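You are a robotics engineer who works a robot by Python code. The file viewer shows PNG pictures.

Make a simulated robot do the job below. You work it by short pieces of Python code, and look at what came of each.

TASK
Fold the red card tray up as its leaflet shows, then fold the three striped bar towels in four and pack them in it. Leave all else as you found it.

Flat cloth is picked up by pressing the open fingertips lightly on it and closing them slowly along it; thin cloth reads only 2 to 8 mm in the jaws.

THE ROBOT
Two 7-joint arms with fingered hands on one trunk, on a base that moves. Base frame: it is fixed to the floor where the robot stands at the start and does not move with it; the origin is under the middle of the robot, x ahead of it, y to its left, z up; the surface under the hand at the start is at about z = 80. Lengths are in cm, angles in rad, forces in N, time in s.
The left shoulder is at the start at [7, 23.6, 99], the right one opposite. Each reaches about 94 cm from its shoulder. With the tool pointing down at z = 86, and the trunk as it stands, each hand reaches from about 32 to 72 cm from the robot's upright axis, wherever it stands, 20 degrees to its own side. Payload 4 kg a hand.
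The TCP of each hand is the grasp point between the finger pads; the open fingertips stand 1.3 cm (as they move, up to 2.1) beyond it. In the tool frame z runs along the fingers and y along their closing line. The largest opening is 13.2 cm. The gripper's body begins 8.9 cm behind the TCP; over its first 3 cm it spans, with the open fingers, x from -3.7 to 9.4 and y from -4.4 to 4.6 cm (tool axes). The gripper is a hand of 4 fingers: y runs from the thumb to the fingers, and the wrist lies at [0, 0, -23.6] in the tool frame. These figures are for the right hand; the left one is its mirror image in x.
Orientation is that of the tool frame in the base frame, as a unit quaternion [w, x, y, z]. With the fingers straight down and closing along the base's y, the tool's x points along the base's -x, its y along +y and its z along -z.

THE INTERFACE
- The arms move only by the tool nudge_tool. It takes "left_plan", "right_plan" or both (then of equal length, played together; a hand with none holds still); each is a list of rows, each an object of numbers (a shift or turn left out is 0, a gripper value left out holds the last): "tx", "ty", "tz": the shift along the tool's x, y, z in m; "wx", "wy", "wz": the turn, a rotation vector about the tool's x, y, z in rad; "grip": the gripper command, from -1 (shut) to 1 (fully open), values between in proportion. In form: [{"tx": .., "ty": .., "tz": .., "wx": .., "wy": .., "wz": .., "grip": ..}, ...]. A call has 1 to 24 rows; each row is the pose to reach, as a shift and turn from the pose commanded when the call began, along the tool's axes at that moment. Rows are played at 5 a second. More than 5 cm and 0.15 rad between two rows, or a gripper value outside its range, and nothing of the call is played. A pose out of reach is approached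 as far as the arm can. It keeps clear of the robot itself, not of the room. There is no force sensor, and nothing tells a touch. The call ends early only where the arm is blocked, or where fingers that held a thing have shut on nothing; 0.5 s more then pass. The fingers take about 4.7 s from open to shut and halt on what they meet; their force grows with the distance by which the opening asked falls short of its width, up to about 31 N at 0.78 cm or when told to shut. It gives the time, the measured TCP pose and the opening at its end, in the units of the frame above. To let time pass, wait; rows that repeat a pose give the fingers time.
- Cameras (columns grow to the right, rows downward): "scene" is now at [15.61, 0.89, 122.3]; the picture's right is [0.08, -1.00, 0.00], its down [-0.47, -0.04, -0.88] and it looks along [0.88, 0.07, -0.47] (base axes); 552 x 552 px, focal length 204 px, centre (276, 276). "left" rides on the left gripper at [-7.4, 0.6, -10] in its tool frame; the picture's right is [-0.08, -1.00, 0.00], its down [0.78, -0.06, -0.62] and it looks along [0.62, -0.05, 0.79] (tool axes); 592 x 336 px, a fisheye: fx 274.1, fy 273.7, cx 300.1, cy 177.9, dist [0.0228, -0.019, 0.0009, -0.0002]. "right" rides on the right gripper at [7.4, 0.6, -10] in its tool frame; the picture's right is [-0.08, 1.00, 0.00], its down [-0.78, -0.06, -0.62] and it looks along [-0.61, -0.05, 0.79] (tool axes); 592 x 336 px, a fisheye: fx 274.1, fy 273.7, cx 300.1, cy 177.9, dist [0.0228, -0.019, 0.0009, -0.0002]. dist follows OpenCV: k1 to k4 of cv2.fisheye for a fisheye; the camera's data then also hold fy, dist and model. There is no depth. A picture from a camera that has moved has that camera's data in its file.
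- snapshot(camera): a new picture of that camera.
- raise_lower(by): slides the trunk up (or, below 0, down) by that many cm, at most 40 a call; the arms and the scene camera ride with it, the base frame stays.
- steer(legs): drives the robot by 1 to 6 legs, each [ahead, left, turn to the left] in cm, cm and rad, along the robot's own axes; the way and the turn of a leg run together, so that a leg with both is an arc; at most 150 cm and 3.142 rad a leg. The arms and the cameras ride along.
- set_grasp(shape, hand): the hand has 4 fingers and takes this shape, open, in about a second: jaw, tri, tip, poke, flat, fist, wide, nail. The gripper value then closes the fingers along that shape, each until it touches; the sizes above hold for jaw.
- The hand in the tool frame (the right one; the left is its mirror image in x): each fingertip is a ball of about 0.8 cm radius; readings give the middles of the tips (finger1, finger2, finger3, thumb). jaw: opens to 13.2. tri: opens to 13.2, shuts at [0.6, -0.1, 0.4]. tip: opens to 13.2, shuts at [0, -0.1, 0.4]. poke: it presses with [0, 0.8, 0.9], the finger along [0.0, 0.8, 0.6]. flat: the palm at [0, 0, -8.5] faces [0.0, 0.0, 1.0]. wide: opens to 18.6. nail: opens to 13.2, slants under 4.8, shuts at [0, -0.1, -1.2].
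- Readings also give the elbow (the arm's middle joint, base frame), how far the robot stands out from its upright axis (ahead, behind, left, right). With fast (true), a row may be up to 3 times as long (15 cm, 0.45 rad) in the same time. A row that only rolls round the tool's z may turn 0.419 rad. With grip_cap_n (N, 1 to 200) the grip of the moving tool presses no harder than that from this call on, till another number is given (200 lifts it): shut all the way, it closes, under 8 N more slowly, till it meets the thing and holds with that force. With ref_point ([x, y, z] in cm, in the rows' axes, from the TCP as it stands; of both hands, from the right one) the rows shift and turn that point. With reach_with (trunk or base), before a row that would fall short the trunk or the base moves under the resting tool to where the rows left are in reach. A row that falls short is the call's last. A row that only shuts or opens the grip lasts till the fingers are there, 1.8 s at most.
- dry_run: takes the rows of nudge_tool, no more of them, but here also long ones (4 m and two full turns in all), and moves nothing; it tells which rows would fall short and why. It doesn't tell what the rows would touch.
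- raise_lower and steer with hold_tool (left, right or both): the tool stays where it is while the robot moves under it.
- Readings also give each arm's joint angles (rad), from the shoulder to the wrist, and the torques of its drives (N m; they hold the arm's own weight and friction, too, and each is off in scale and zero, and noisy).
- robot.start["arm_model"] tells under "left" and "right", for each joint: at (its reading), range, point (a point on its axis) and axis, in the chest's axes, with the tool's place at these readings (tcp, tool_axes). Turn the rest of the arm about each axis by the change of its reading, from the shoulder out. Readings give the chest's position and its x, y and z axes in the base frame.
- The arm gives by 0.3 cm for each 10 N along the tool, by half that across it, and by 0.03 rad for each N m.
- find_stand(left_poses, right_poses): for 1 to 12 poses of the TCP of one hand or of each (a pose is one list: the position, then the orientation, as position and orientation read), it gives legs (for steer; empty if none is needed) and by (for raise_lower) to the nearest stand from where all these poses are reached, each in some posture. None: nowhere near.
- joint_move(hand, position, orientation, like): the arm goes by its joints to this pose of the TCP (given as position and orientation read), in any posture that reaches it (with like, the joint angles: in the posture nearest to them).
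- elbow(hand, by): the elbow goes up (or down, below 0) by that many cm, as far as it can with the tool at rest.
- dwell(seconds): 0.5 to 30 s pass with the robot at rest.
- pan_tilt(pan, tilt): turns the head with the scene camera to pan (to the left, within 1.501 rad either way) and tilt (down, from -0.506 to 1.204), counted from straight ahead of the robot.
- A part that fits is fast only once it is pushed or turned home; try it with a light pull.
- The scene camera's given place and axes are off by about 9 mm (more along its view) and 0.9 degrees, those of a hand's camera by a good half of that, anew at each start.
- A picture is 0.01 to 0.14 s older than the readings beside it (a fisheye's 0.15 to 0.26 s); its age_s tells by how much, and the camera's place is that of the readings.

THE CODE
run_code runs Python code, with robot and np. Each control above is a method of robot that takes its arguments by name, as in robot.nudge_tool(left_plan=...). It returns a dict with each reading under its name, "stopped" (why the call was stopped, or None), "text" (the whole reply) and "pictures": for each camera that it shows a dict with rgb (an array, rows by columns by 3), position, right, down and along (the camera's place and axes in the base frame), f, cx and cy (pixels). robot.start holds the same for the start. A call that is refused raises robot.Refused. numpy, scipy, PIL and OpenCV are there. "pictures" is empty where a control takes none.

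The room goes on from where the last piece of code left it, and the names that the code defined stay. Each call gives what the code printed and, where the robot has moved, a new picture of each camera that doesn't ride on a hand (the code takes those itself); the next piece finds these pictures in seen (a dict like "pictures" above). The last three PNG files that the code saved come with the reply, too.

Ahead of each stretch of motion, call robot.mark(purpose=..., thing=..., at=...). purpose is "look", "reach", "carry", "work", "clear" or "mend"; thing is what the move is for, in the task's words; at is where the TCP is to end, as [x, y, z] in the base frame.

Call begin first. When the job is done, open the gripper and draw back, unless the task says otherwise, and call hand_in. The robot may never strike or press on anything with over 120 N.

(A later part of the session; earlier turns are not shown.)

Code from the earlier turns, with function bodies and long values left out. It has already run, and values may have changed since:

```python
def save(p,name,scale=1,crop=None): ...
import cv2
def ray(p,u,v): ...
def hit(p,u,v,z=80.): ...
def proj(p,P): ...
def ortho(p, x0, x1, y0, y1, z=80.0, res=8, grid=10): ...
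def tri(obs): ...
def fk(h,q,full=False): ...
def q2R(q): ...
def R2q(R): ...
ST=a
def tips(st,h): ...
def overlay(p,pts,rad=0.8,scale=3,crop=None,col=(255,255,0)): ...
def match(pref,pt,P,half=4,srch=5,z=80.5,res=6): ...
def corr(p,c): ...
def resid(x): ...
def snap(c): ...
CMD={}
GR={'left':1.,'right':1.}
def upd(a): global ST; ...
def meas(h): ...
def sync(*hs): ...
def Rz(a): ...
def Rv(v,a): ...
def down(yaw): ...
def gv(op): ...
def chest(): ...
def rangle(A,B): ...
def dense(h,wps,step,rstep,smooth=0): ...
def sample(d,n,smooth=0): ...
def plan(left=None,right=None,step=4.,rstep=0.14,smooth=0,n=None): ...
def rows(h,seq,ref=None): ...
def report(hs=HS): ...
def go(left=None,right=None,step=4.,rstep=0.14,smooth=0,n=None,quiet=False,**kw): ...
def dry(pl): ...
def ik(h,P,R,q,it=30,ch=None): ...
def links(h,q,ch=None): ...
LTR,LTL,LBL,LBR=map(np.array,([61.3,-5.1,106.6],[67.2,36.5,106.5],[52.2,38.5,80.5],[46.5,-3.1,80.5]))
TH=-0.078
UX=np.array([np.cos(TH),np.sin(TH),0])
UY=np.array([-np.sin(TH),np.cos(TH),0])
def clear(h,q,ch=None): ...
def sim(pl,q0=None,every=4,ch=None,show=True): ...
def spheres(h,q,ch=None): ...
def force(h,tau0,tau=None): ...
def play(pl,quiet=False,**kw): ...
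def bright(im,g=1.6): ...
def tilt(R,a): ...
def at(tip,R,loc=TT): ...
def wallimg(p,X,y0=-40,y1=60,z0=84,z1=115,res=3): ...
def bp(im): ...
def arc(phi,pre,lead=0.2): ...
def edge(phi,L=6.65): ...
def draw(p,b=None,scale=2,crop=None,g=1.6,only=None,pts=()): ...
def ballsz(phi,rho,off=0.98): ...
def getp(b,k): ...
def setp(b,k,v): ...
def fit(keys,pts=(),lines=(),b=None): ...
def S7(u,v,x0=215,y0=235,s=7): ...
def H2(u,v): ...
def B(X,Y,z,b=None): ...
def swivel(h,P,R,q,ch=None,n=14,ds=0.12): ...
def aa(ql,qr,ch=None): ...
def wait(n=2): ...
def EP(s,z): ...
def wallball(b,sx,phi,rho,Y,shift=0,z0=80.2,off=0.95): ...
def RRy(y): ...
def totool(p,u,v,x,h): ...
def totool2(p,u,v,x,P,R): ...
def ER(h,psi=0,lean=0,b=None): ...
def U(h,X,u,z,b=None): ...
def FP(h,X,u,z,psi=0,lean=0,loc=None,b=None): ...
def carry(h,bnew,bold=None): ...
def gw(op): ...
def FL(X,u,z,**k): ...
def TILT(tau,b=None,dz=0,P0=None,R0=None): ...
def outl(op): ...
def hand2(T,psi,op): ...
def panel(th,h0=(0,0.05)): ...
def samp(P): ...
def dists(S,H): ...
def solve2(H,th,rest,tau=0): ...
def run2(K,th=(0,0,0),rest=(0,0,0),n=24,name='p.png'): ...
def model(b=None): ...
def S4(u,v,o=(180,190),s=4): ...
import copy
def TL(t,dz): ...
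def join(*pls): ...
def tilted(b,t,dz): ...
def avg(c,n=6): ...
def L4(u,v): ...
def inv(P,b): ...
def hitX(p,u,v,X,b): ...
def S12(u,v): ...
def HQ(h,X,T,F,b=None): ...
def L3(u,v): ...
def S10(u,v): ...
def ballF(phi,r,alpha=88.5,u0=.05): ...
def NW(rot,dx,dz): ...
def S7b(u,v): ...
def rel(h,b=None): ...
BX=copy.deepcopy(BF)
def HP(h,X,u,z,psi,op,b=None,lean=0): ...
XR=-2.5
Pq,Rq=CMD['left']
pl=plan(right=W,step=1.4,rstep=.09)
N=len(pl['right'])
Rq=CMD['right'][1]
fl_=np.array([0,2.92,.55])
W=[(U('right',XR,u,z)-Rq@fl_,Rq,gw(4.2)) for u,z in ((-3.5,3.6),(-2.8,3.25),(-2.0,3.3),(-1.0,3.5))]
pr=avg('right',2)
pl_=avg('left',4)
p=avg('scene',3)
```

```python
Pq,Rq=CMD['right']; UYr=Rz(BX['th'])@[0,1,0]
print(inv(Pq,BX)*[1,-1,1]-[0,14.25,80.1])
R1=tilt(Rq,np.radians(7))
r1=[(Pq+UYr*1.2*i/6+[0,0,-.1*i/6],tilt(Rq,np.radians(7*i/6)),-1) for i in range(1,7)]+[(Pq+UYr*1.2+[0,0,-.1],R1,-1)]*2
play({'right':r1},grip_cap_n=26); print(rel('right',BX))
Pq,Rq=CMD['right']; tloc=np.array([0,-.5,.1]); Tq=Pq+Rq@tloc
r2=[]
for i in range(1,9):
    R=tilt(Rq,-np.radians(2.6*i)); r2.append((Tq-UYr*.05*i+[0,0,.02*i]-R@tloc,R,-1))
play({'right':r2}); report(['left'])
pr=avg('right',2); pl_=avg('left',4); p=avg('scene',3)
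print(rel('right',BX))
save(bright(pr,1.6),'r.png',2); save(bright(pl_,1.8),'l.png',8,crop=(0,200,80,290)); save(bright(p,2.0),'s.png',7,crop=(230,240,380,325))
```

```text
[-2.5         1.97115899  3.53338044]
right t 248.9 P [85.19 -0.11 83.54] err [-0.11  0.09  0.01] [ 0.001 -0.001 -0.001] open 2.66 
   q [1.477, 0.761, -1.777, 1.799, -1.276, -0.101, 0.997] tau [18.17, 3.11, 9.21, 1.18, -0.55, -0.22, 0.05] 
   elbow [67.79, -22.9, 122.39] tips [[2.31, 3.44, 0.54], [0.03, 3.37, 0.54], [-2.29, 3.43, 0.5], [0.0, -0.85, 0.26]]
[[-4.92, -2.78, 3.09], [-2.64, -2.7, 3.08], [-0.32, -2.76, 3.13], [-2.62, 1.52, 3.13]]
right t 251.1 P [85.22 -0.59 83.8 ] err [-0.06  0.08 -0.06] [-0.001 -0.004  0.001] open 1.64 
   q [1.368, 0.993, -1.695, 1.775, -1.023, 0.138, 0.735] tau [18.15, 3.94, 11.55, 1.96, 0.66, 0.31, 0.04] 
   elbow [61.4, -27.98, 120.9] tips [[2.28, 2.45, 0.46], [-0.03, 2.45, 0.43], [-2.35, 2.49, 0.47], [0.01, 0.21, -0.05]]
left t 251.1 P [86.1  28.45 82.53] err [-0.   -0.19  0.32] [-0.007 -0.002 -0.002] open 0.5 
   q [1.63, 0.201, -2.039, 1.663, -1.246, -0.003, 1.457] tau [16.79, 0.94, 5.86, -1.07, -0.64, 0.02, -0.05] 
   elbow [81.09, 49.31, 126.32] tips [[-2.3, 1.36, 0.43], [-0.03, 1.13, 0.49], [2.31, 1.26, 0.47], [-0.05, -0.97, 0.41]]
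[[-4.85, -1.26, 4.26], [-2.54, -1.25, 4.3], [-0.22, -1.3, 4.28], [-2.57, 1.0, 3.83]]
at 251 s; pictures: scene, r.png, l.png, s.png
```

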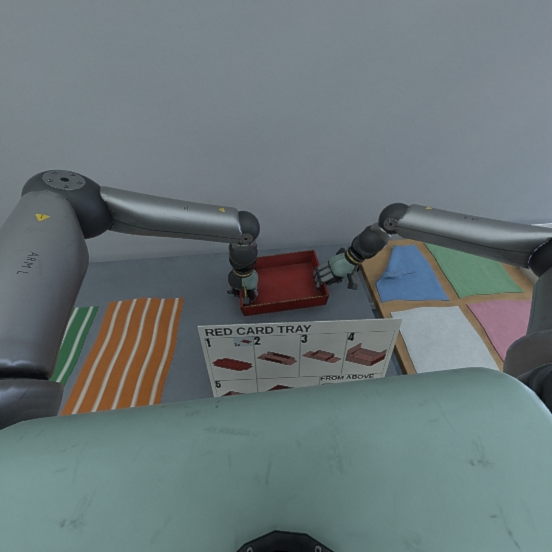

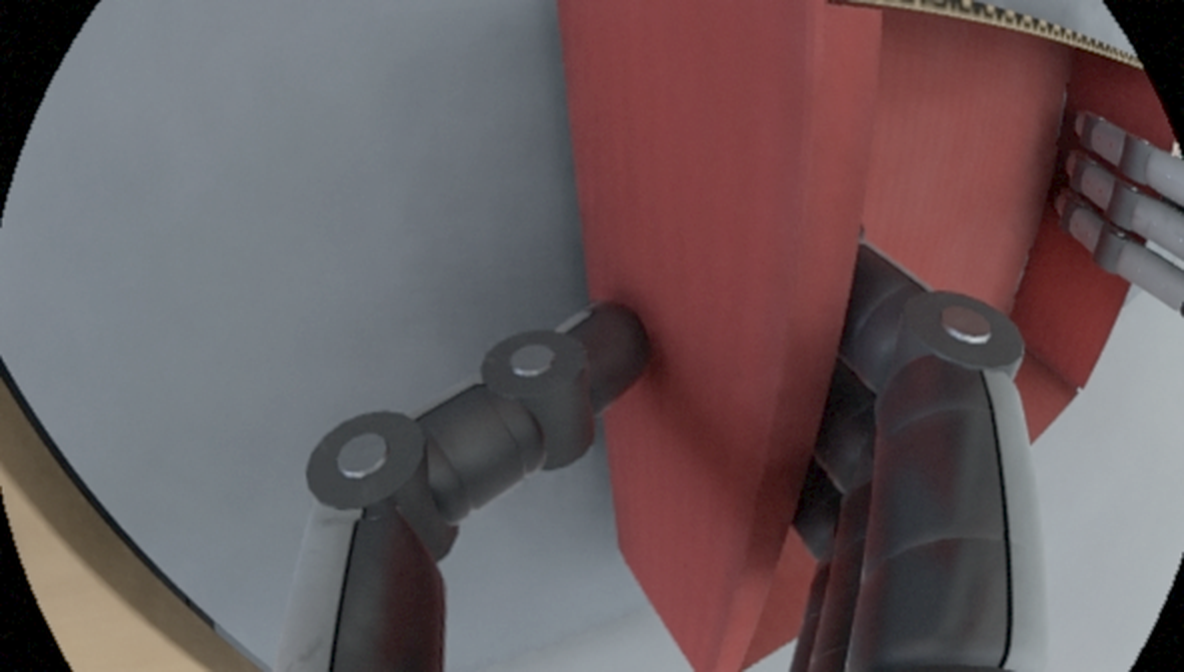

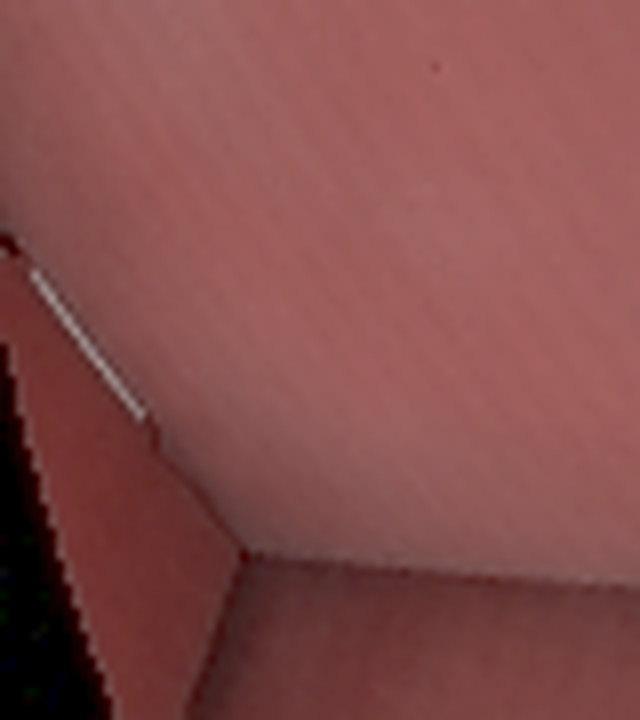

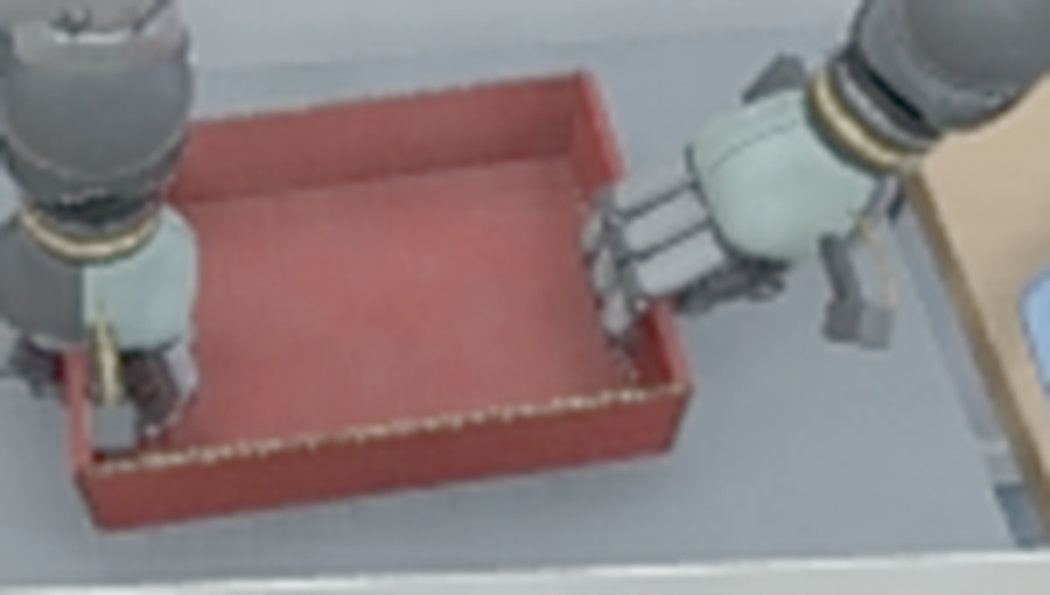

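```python
Pq,Rq=CMD['right']; tloc=np.array([0,1.3,.2]); Tq=Pq+Rq@tloc
r3=[]
for i in range(1,7):
    R=tilt(Rq,np.radians(3.5*i)); r3.append((Tq-UYr*.12*i+[0,0,-.21*i]-R@tloc,R,-1))
play({'right':r3}); print(rel('right',BX))
Pq,Rq=CMD['right']; Tq=Pq+Rq@tloc
r4=[]
for i in range(0,6):
    R=tilt(Rq,np.radians(1.0*i)); r4.append((Tq+[0,0,-.12*i]-R@tloc,R,-1))
play({'right':r4},grip_cap_n=4); report(['left'])
pr=avg('right',2); pl_=avg('left',4); p=avg('scene',3)
print(rel('right',BX))
save(bright(pr,1.6),'r.png',2); save(bright(pl_,1.8),'l.png',8,crop=(0,200,80,290)); save(bright(p,2.0),'s.png',7,crop=(230,240,380,325))
```

```text
right t 252.8 P [85.16 -0.94 83.24] err [-0.08  0.49  0.16] [ 0.011 -0.007  0.001] open 1.27 
   q [1.473, 0.789, -1.782, 1.805, -1.258, -0.106, 0.97] tau [18.88, 5.77, 7.51, -0.55, -2.53, -1.41, 0.09] 
   elbow [67.1, -23.6, 122.3] tips [[2.28, 2.36, 0.38], [0.02, 2.28, 0.36], [-2.33, 2.35, 0.38], [0.04, 0.19, 0.05]]
[[-4.88, -0.86, 2.89], [-2.62, -0.78, 2.92], [-0.27, -0.85, 2.92], [-2.64, 1.33, 3.1]]
right t 254.4 P [85.23 -1.16 82.72] err [-0.01  0.25  0.13] [ 0.006 -0.007  0.005] open 1.44 
   q [1.524, 0.71, -1.871, 1.789, -1.276, -0.131, 1.037] tau [19.17, 3.18, 7.63, 0.23, -1.53, -0.78, 0.07] 
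   elbow [69.01, -21.59, 123.41] tips [[2.26, 2.7, 0.48], [-0.02, 2.64, 0.52], [-2.33, 2.6, 0.44], [-0.08, 0.04, 0.11]]
left t 254.4 P [86.11 28.22 82.52] err [ 0.01 -0.42  0.31] [-0.011 -0.002 -0.004] open 0.49 
   q [1.628, 0.195, -2.037, 1.66, -1.244, -0.003, 1.457] tau [16.38, 1.96, 3.12, -0.95, -2.02, 0.04, -0.09] 
   elbow [81.08, 49.1, 126.21] tips [[-2.26, 1.4, 0.51], [-0.03, 1.13, 0.49], [2.31, 1.26, 0.47], [-0.05, -0.93, 0.32]]
[[-4.79, -0.94, 2.04], [-2.51, -0.89, 2.02], [-0.2, -0.86, 2.11], [-2.44, 1.7, 2.51]]
at 259 s; pictures: scene, r.png, l.png, s.png
```

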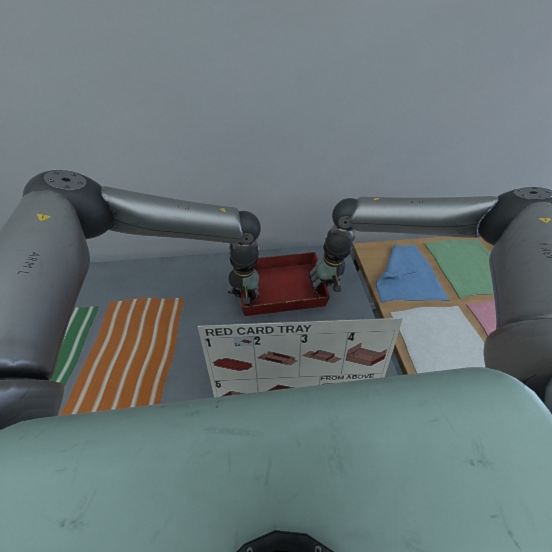

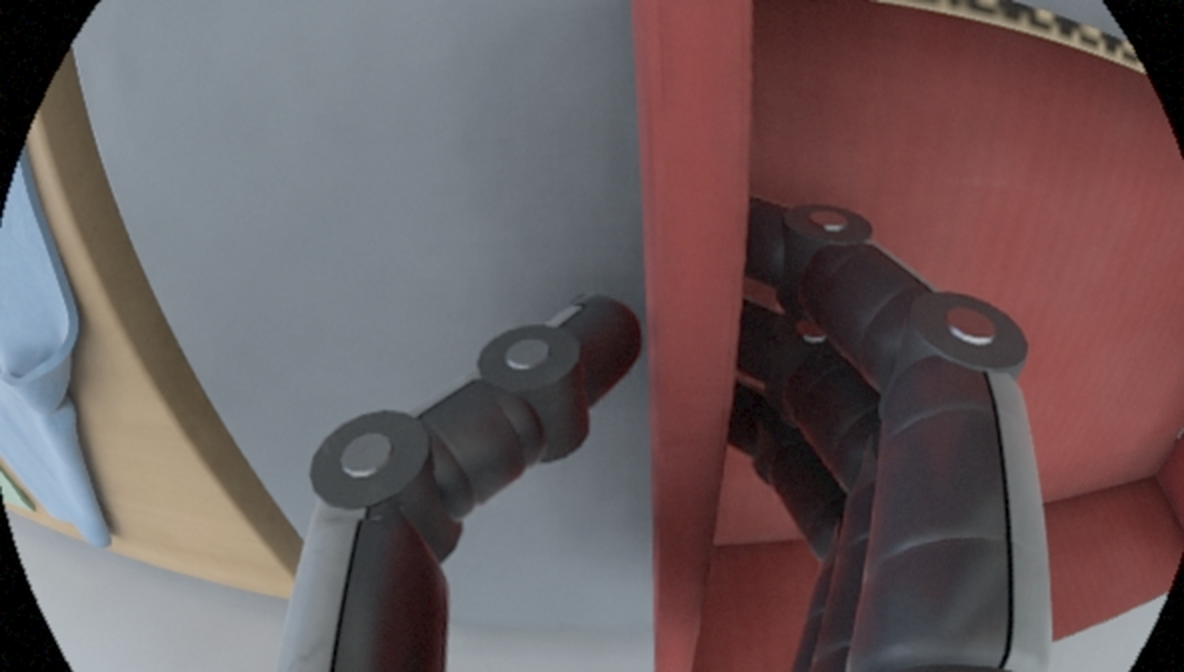

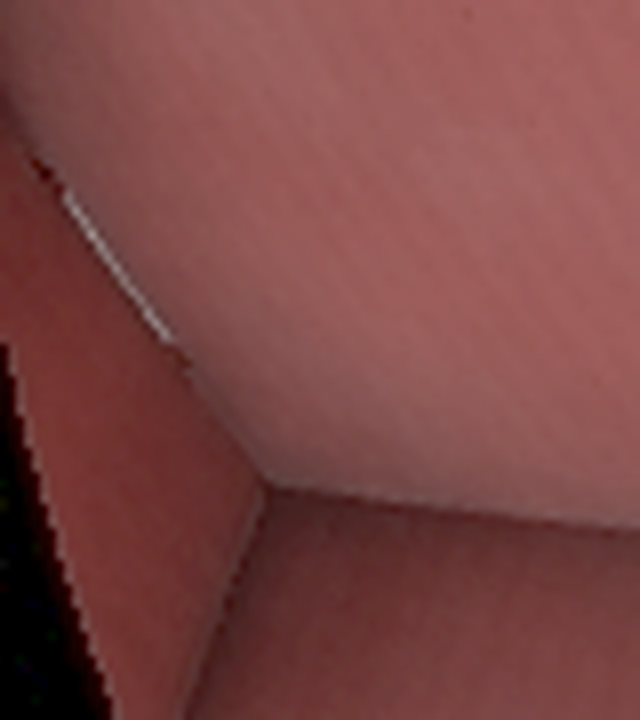

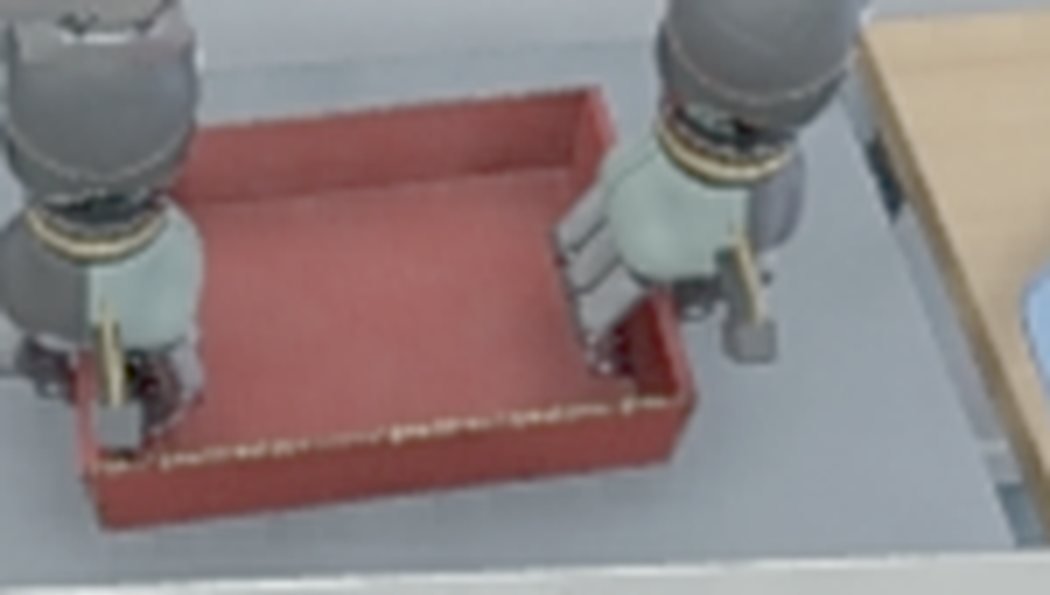

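```python
Pq,Rq=CMD['right']
play({'right':[(Pq+UYr*.4*i,Rq,gw(3.2)) for i in range(1,6)]})
print(rel('right',BX))
pr=avg('right',3); pl_=avg('left',4)
save(bright(pr,1.6),'r.png',2); save(bright(pl_,1.8),'l.png',8,crop=(0,200,80,290))
```

```text
right t 262.4 P [85.28  0.6  82.61] err [-0.06  0.02  0.02] [ 0.002 -0.005  0.003] open 3.29 
   q [1.576, 0.649, -1.944, 1.792, -1.237, -0.101, 1.1] tau [19.57, 1.56, 10.22, 0.96, -0.04, 0.01, 0.0] 
   elbow [70.41, -20.01, 124.39] tips [[2.32, 2.39, 0.5], [0.04, 2.4, 0.48], [-2.29, 2.33, 0.5], [0.02, -2.61, 0.43]]
[[-4.89, -2.39, 1.91], [-2.61, -2.4, 1.94], [-0.28, -2.34, 1.94], [-2.57, 2.6, 2.17]]
at 262 s; pictures: scene, r.png, l.png
```

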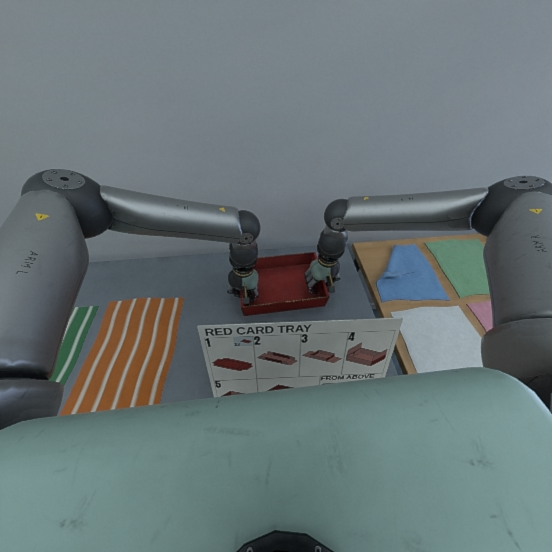

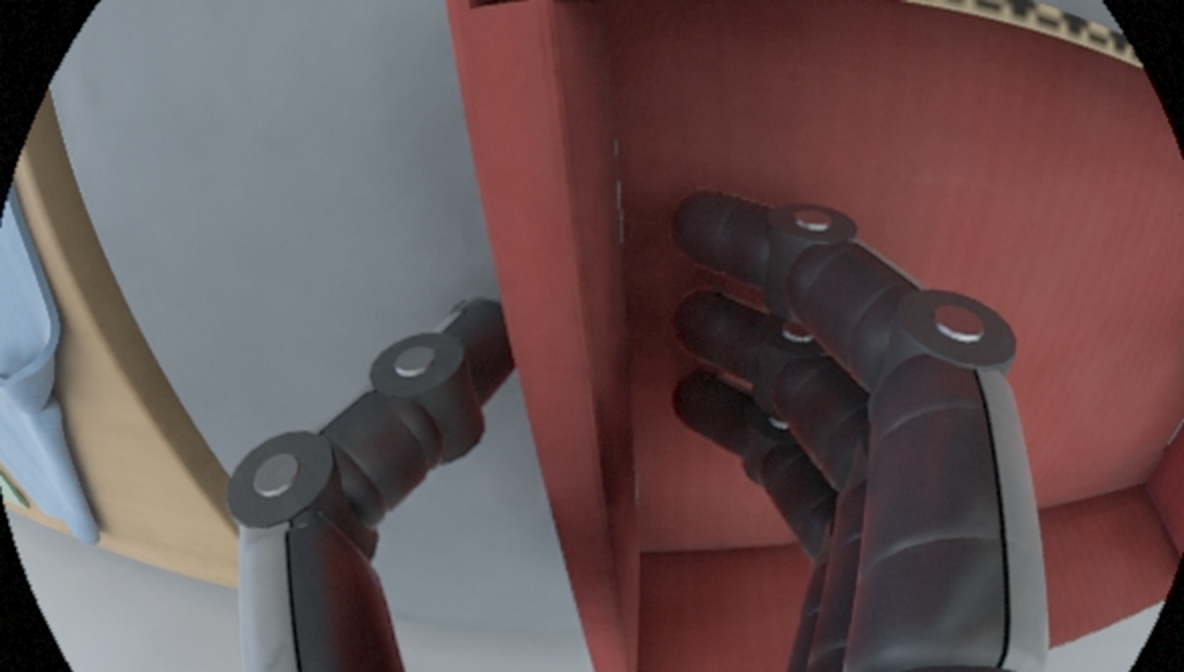

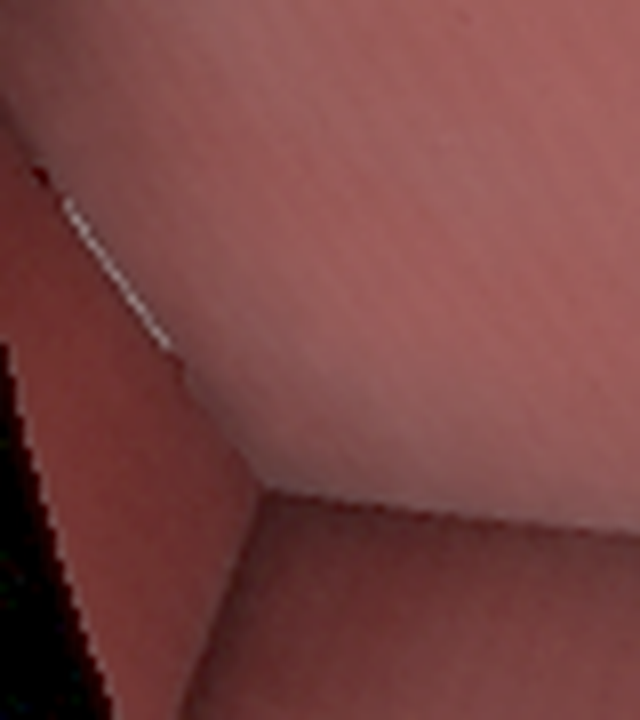

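```python
for uv in ((462,100),(554,100),(505,330),(590,330),(555,520),(615,520)):
    print((inv(hit(pr,*H2(*uv),87.1),BX)*[1,-1,1]-[0,14.25,80.1]).round(2))
Pq,Rq=CMD['right']; R0r=ER('right',0); fl_=np.array([0,2.38,.5])
us=np.mean([(inv(hit(pr,*H2(*uv),87.1),BX)*[1,-1,1]-[0,14.25,80.1])[1] for uv in ((462,100),(554,100),(505,330),(590,330))]); print(us)
robot.mark(purpose='work',thing='top of the right end wall of the red card tray',at=(U('right',0,us-.1,7.3)-R0r@fl_).tolist())
go(right=[(Pq+[0.8,0,6.2],R0r,None),(U('right',0,us-.1,8.7)-R0r@fl_,R0r,None)],step=3,quiet=True)
pr=avg('right',2); save(draw(pr,BX,2,only=['R1'],pts=[U('right',X,us-.1,7.0) for X in (-2.3,0,2.3)]),'r.png')
```

```text
[-8.55  0.46  7.  ]
[-8.44 -0.38  7.  ]
[-5.96  0.48  7.  ]
[-5.9  -0.48  7.  ]
[-2.26  0.41  7.  ]
[-2.25 -0.54  7.  ]
0.019332305701269092
at 264 s; pictures: scene, r.png
```

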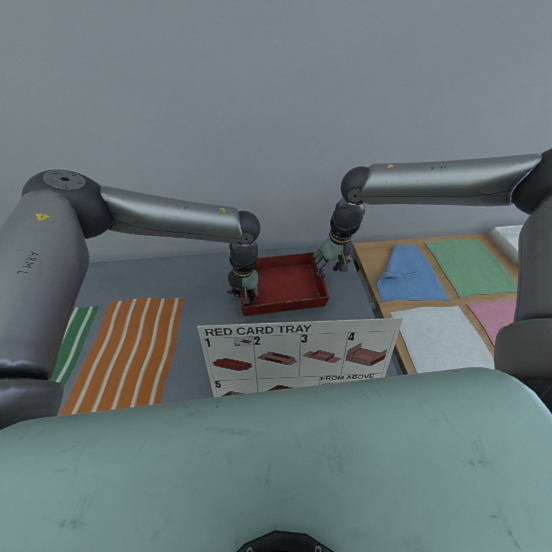

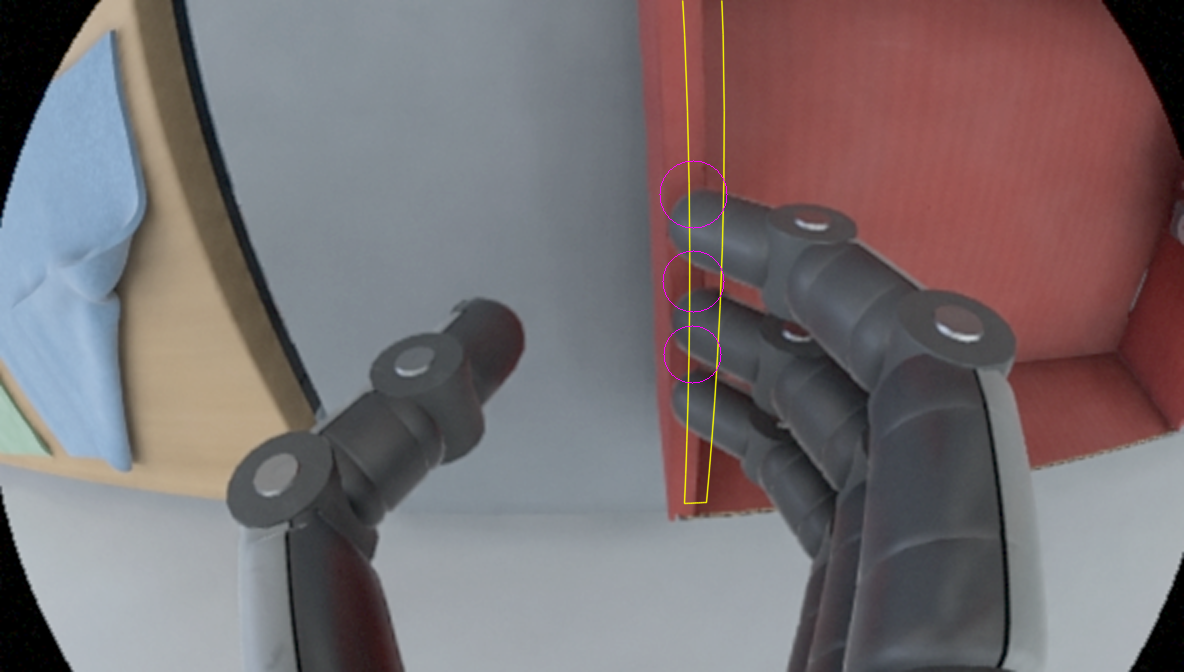

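```python
l0=avg('left',6)
go(right=[(U('right',0,us-.05,7.2)-R0r@fl_,R0r,None)],step=.4)
l1=avg('left',6)
save(np.hstack([bright(x,1.8)[210:275,0:50] for x in (l0,l1)]),'l.png',12)
```

```text
right t 264.8 P [87.67 -1.62 88.64] err [-0.05  0.28  0.84] [ 0.012 -0.006 -0.001] open 3.22 
   q [1.761, 0.696, -2.025, 1.78, -1.206, 0.075, 1.038] tau [11.82, 0.52, 4.73, -0.7, 0.1, -0.92, 0.1] 
   elbow [69.01, -21.4, 129.58] tips [[2.41, 2.17, 0.35], [-0.06, 2.22, 0.36], [-2.3, 2.23, 0.32], [0.02, -2.61, 0.43]]
at 265 s; pictures: scene, l.png
```

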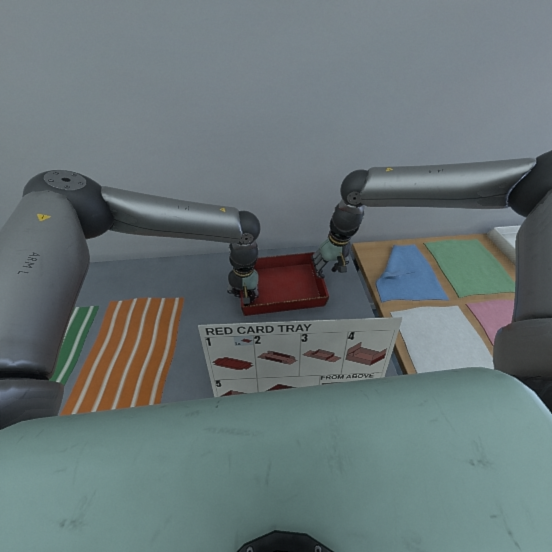

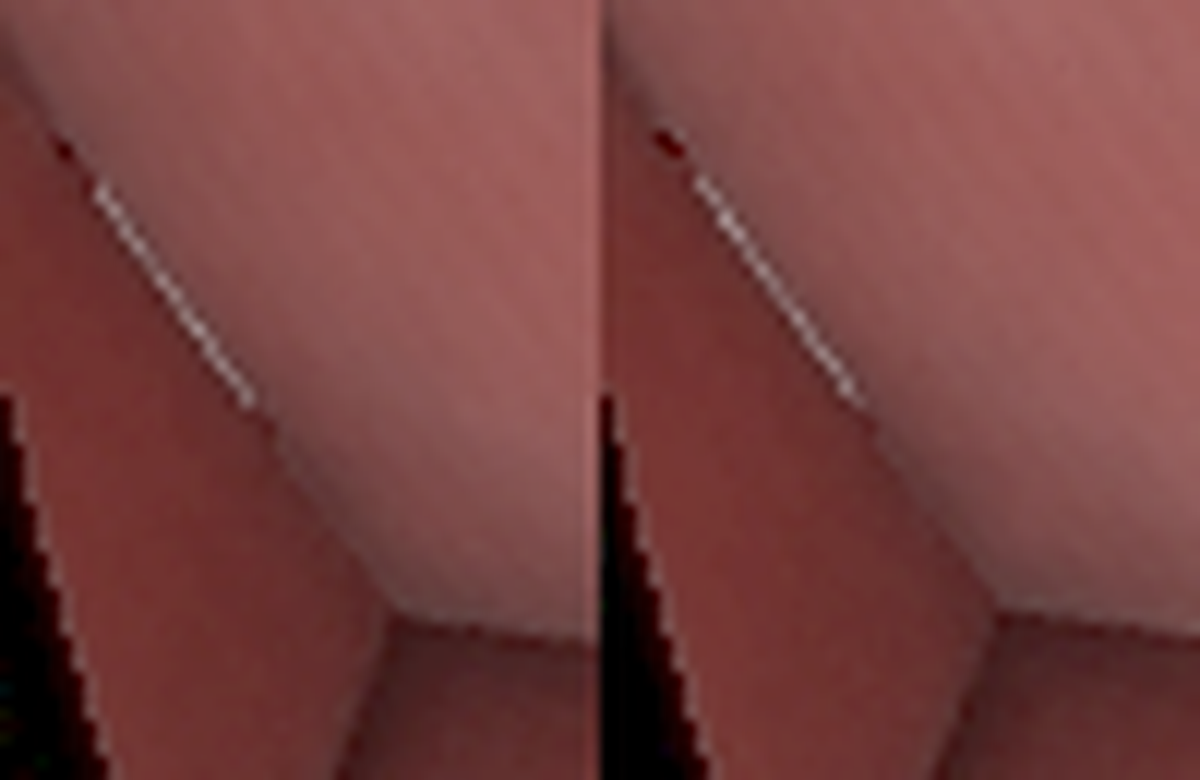

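```python
p=avg('scene',8); pr=avg('right',6)
save(ortho(p,65,110,-60,-12,80.2,20,5) if True else None,'o.png')
save(bright(pr,1.8),'r.png',8,crop=(530,90,592,200))
save(bright(pr,1.2),'l.png',4,crop=(0,0,130,250))
```

```text
at 265 s; pictures: o.png, r.png, l.png
```

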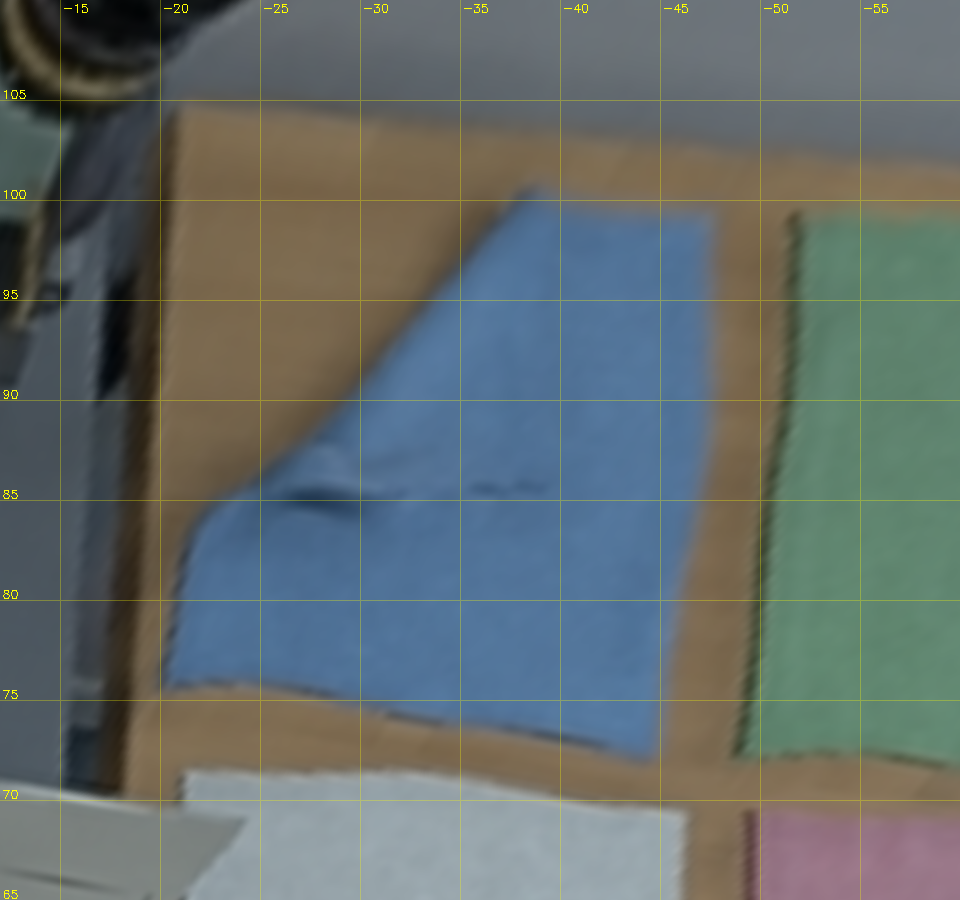

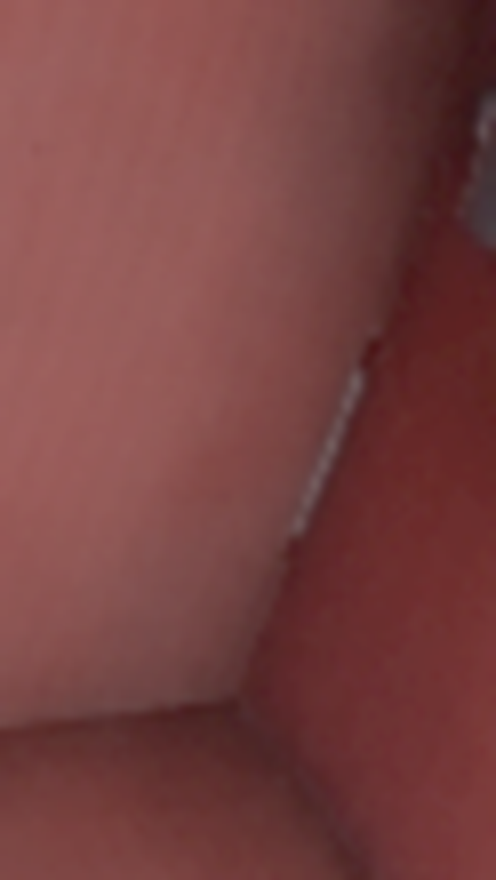

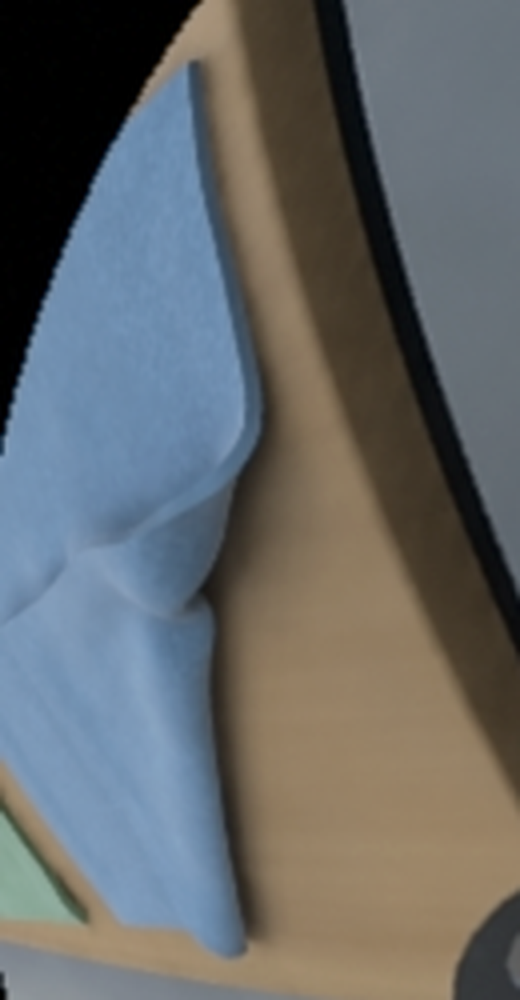

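```python
def TT_(P): P=np.array(P,float); return np.array([P[:2]@UX[:2],P[:2]@UY[:2]])
def TW(X,Y,z=80.): return X*UX+Y*UY+np.array([0,0,z])
def orthoT(p,x0,x1,y0,y1,z=80.2,res=10,grid=5,g=1.3,pts=()):
    xs=x1-(np.arange(int((x1-x0)*res))+.5)/res; ys=y1-(np.arange(int((y1-y0)*res))+.5)/res
    X,Y=np.meshgrid(xs,ys,indexing='ij'); P=X[...,None]*UX+Y[...,None]*UY+[0,0,z]
    uv=proj(p,P).astype(np.float32); zz=(P-np.array(p['position']))@np.array(p['along'])
    if p.get('model')!='fisheye': uv[zz<=0]=-10
    im=cv2.remap(np.ascontiguousarray(bright(p,g)),uv[...,0],uv[...,1],cv2.INTER_CUBIC)
    if grid:
        ov=im.copy()
        for x in np.arange(np.ceil(x0/grid)*grid,x1,grid): r=int((x1-x)*res); cv2.line(ov,(0,r),(im.shape[1],r),(255,255,0),1)
        for y in np.arange(np.ceil(y0/grid)*grid,y1,grid): c=int((y1-y)*res); cv2.line(ov,(c,0),(c,im.shape[0]),(255,255,0),1)
        im=cv2.addWeighted(ov,0.25,im,0.75,0)
        for x in np.arange(np.ceil(x0/grid)*grid,x1,grid): cv2.putText(im,'%g'%x,(2,int((x1-x)*res)-2),0,0.4,(255,255,0),1)
        for y in np.arange(np.ceil(y0/grid)*grid,y1,grid): cv2.putText(im,'%g'%y,(int((y1-y)*res)+2,12),0,0.4,(255,255,0),1)
    for X,Y in pts: cv2.circle(im,(int((y1-Y)*res),int((x1-X)*res)),3,(255,0,255),1)
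    return im
save(orthoT(p,40,112,-10,130,res=9),'o.png')
print([TT_(v).round(1) for v in (LTR,LTL,LBL,LBR,[71.2,36],[65.3,-5.8],[BX['x'],BX['y']],[37.3,24.85],[48.5,-9.4],[60,138],[47,150])])
```

```text
[array([61.5, -0.3]), array([64.2, 41.6]), array([49. , 42.5]), array([46.6,  0.5]), array([68.2, 41.4]), array([65.6, -0.7]), array([87.2, 21.5]), array([35.3, 27.7]), array([49.1, -5.6]), array([ 49.1, 142.3]), array([ 35.2, 153.2])]
at 265 s; pictures: o.png
```

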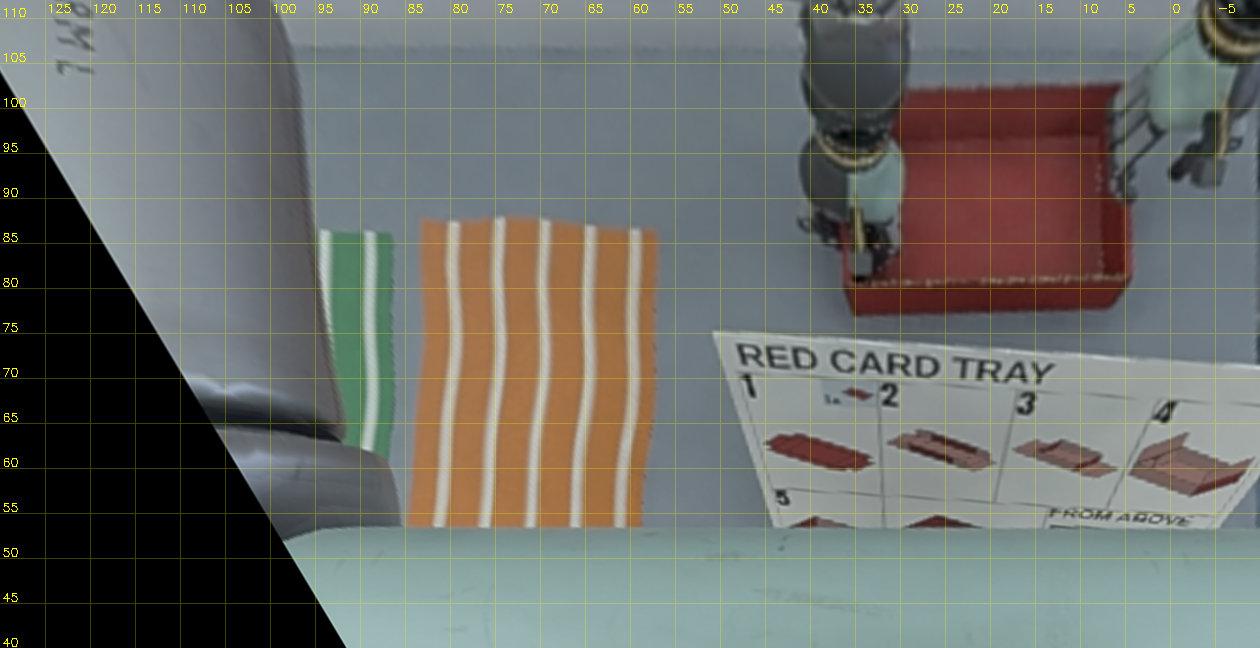

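```python
BN=copy.deepcopy(BX); c=TW(83.5,36); BN.update(x=c[0],y=c[1],th=TH)
BO=copy.deepcopy(BX); BO['y']-=0.15
Pl,Rl=carry('left',BN,BO); Pl[2]=82.6
Pq,Rq=CMD['right']; RB=tilt(down(-np.pi/4),-0.02)
wr=[(Pq+[0,-1.5,4.5],Rq,gw(3.2),2),([87.5,-22,94],Rz(.4)@RB,gw(2.8)),([87.8,-37,88.5],RB,gw(2.6))]
pr_=plan(right=wr,step=3.6,smooth=1); N=len(pr_['right'])
P0l,R0l=CMD['left']
pl_l=plan(left=[([P0l[0],P0l[1],82.6],R0l,-1,.15),(Pl,Rl,-1)],step=2.2,n=N)
pl=join({'right':pr_['right'],'left':pl_l['left'][:N]}); print(N,len(pl_l['left']))
q=sim(pl,every=5)
robot.mark(purpose='mend',thing='turned-over corner of the plain blue cloth (left hand slides the red card tray next to the towels)',at=[87.8,-37,82])
play(pl)
pr=avg('right',3); save(bright(pr,1.1),'r.png',2); save(ortho(pr,75,105,-50,-18,80.6,25,5),'o.png')
```

```text
12 12
4 left [ 1.64  0.27 -2.06  1.72 -1.24 -0.02  1.43] e0.000 elbow [ 81.  52. 127.] clr [ 7.9 20.7  9.7]
4 right [ 1.88  0.9  -2.06  1.71 -1.3   0.16  0.92] e0.000 elbow [ 63. -26. 131.] clr [17.5 15.7 20.4]
9 left [ 1.68  0.5  -2.12  1.89 -1.21 -0.09  1.34] e0.000 elbow [ 79.  60. 127.] clr [11.5 22.1  9.7]
9 right [ 1.84  1.04 -2.14  1.31 -1.27  0.23  0.79] e0.000 elbow [ 60. -29. 129.] clr [18.  14.4 18.2]
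11 left [ 1.7   0.6  -2.15  1.94 -1.19 -0.12  1.29] e0.000 elbow [ 78.  63. 128.] clr [12.2 22.7  9.7]
11 right [ 1.75  1.   -2.17  1.03 -1.21  0.32  0.77] e0.000 elbow [ 61. -29. 128.] clr [17.1 13.8 15.7]
rows 12 min leaflet/wall/table {'left': [7.9, 20.2, 9.4], 'right': [15.0, 13.8, 15.7]} arm-arm 17.1 ikerr 0.000
left t 268.4 P [83.91 43.54 82.55] err [-0.06 -0.02 -0.05] [-0.002 -0.001 -0.001] open 0.53 
   q [1.714, 0.602, -2.164, 1.969, -1.187, -0.122, 1.302] tau [17.16, -0.28, 7.79, -1.0, -0.42, -0.03, -0.13] 
   elbow [77.6, 63.01, 128.0] tips [[-2.37, 1.26, 0.47], [-0.03, 1.13, 0.49], [2.32, 1.18, 0.46], [-0.05, -1.02, 0.39]]
right t 268.4 P [ 87.71 -36.97  88.5 ] err [-0.09  0.03  0.  ] [-0.002 -0.004  0.001] open 2.68 
   q [1.765, 1.03, -2.152, 1.075, -1.227, 0.293, 0.773] tau [18.47, -1.87, 8.32, -1.46, 0.08, 0.01, 0.1] 
   elbow [60.28, -29.0, 127.61] tips [[2.3, 2.08, 0.54], [-0.03, 2.06, 0.44], [-2.29, 2.24, 0.5], [0.04, -2.23, 0.29]]
at 268 s; pictures: scene, r.png, o.png
```

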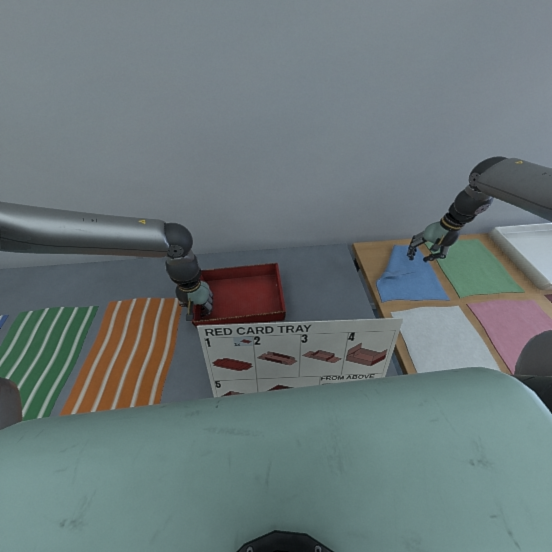

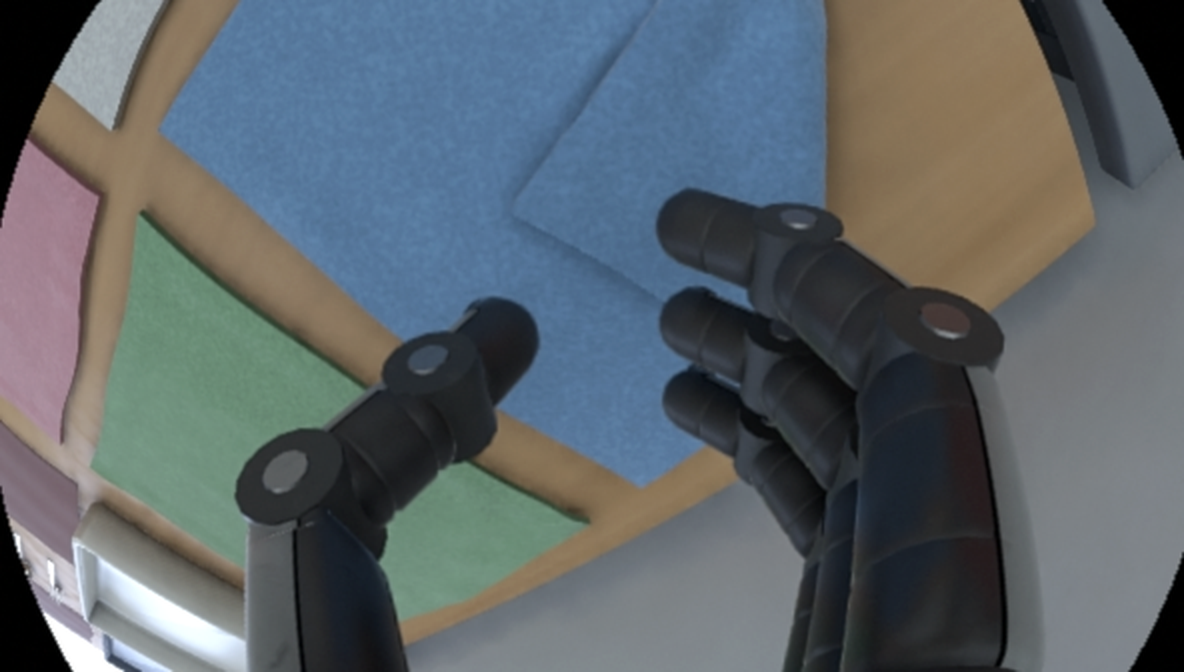

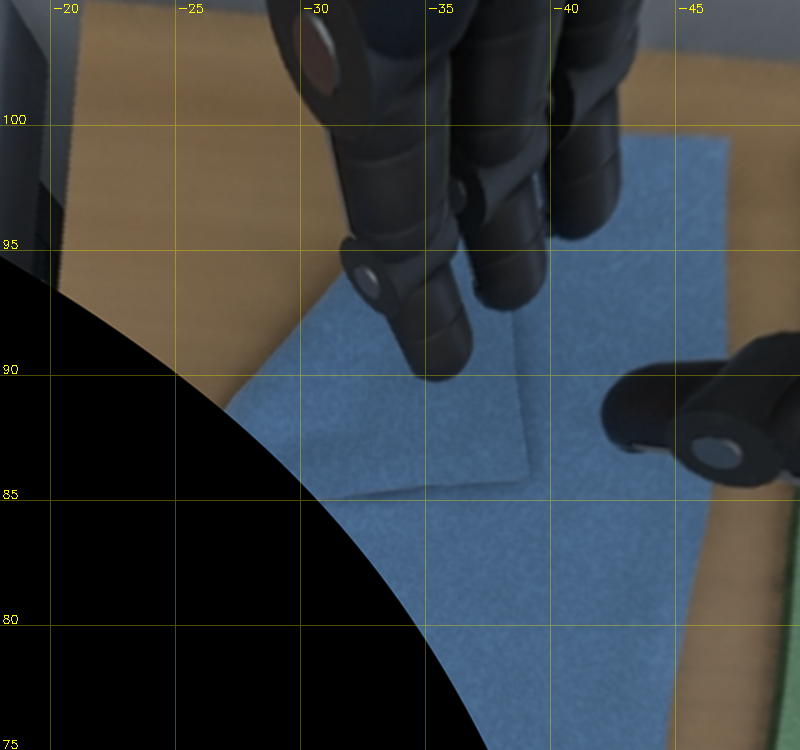

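```python
BX=copy.deepcopy(BN); BX.update(R=[90,90,90],L=[90,90,90],near=90,far=90)
RB=tilt(down(np.radians(-41)),-0.035)
Pl,Rl=CMD['left']
go(right=[([87.9,-36.7,83.2],RB,gw(2.6),2.5),([87.9,-36.7,82.05],RB,gw(2.6),.5)],left=[(Pl,Rl,gv(2.6)),(Pl+[0,0,1.5],Rl,gv(3.2))])
pr=avg('right',2); save(bright(pr,1.2),'r.png',2); print(tips(ST,'right').round(2))
```

```text
left t 270.1 P [83.92 43.65 84.08] err [-0.05  0.09 -0.02] [-0.001 -0.003 -0.002] open 3.22 
   q [1.742, 0.613, -2.15, 1.99, -1.213, -0.101, 1.311] tau [16.96, -0.64, 8.31, -0.87, -0.26, 0.13, -0.08] 
   elbow [77.3, 63.31, 128.9] tips [[-2.2, 2.64, 0.56], [0.01, 2.54, 0.48], [2.33, 2.31, 0.49], [0.03, -2.37, 0.22]]
right t 270.1 P [ 87.85 -36.67  82.19] err [-0.05  0.03  0.14] [-0.    -0.004  0.001] open 2.7 
   q [1.606, 0.995, -2.136, 1.012, -1.082, 0.314, 0.724] tau [17.11, -0.09, 7.23, -1.49, 0.08, 0.1, 0.03] 
   elbow [61.49, -28.32, 124.5] tips [[2.3, 2.08, 0.54], [-0.03, 2.06, 0.44], [-2.29, 2.24, 0.5], [0.04, -2.23, 0.29]]
[[ 87.49 -33.58  81.72]
 [ 89.23 -35.12  81.83]
 [ 91.06 -36.47  81.78]
 [ 86.37 -38.32  81.82]]
at 270 s; pictures: scene, r.png
```

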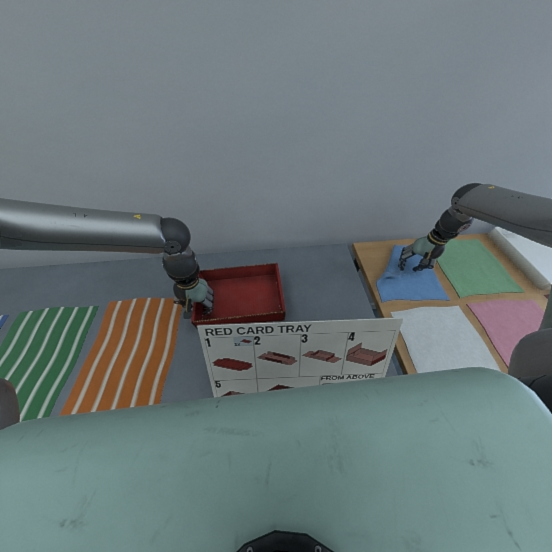

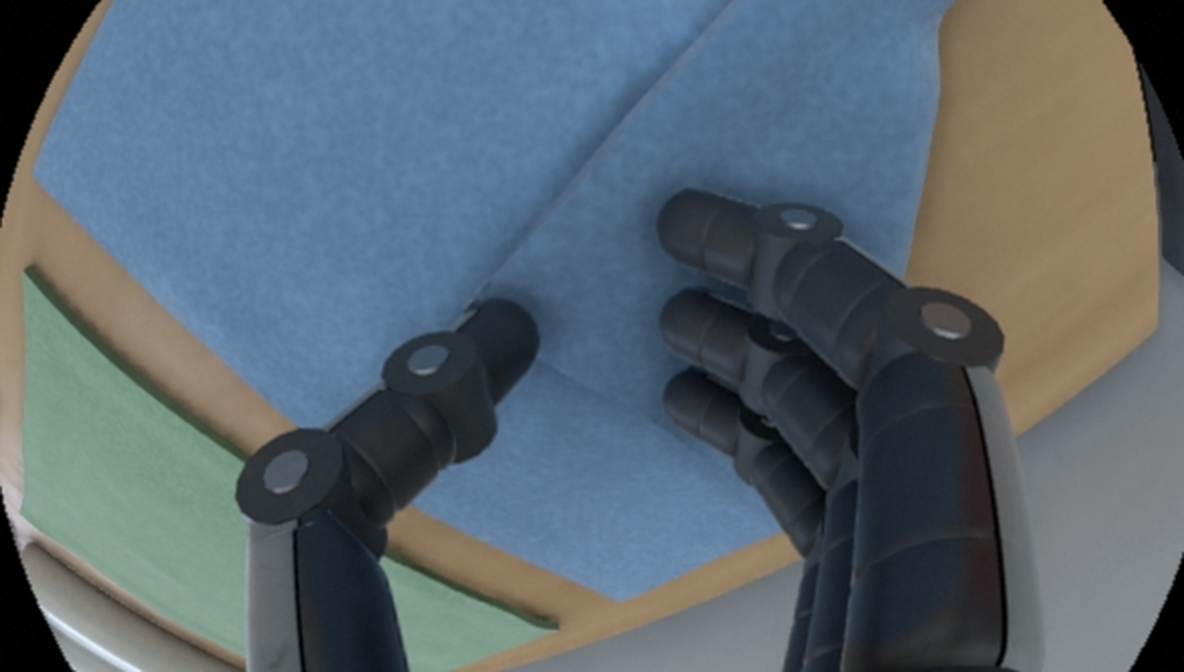

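```python
Pl,Rl=CMD['left']; Pq,Rq=CMD['right']
n=9
play({'right':[(Pq,Rq,gw(max(0,2.6-.4*i))) for i in range(1,n+1)],'left':[(Pl+[0,0,min(9,1.5*i)],Rl,gv(3.2)) for i in range(1,n+1)]},grip_cap_n=15)
pr=avg('right',2); save(bright(pr,1.2),'r.png',2)
```

```text
right t 272.7 P [ 87.86 -36.67  82.1 ] err [-0.04  0.03  0.05] [-0.002 -0.003  0.002] open 0.7 
   q [1.602, 0.991, -2.136, 1.009, -1.08, 0.316, 0.724] tau [17.87, 0.16, 7.65, -1.73, 0.04, -0.02, 0.06] 
   elbow [61.49, -28.32, 124.5] tips [[2.38, 0.57, 0.26], [-0.07, 1.28, 0.57], [-2.35, 0.59, 0.29], [-0.05, -0.52, 0.11]]
left t 272.7 P [83.95 43.61 93.06] err [-0.02  0.05 -0.04] [-0.    -0.001 -0.003] open 3.26 
   q [1.974, 0.635, -2.136, 2.1, -1.281, 0.091, 1.361] tau [16.7, -1.03, 8.45, -1.66, -0.26, -0.01, -0.06] 
   elbow [75.41, 64.12, 135.5] tips [[-2.3, 2.45, 0.4], [-0.07, 2.37, 0.45], [2.33, 2.4, 0.5], [-0.07, -2.54, 0.21]]
at 273 s; pictures: scene, r.png
```

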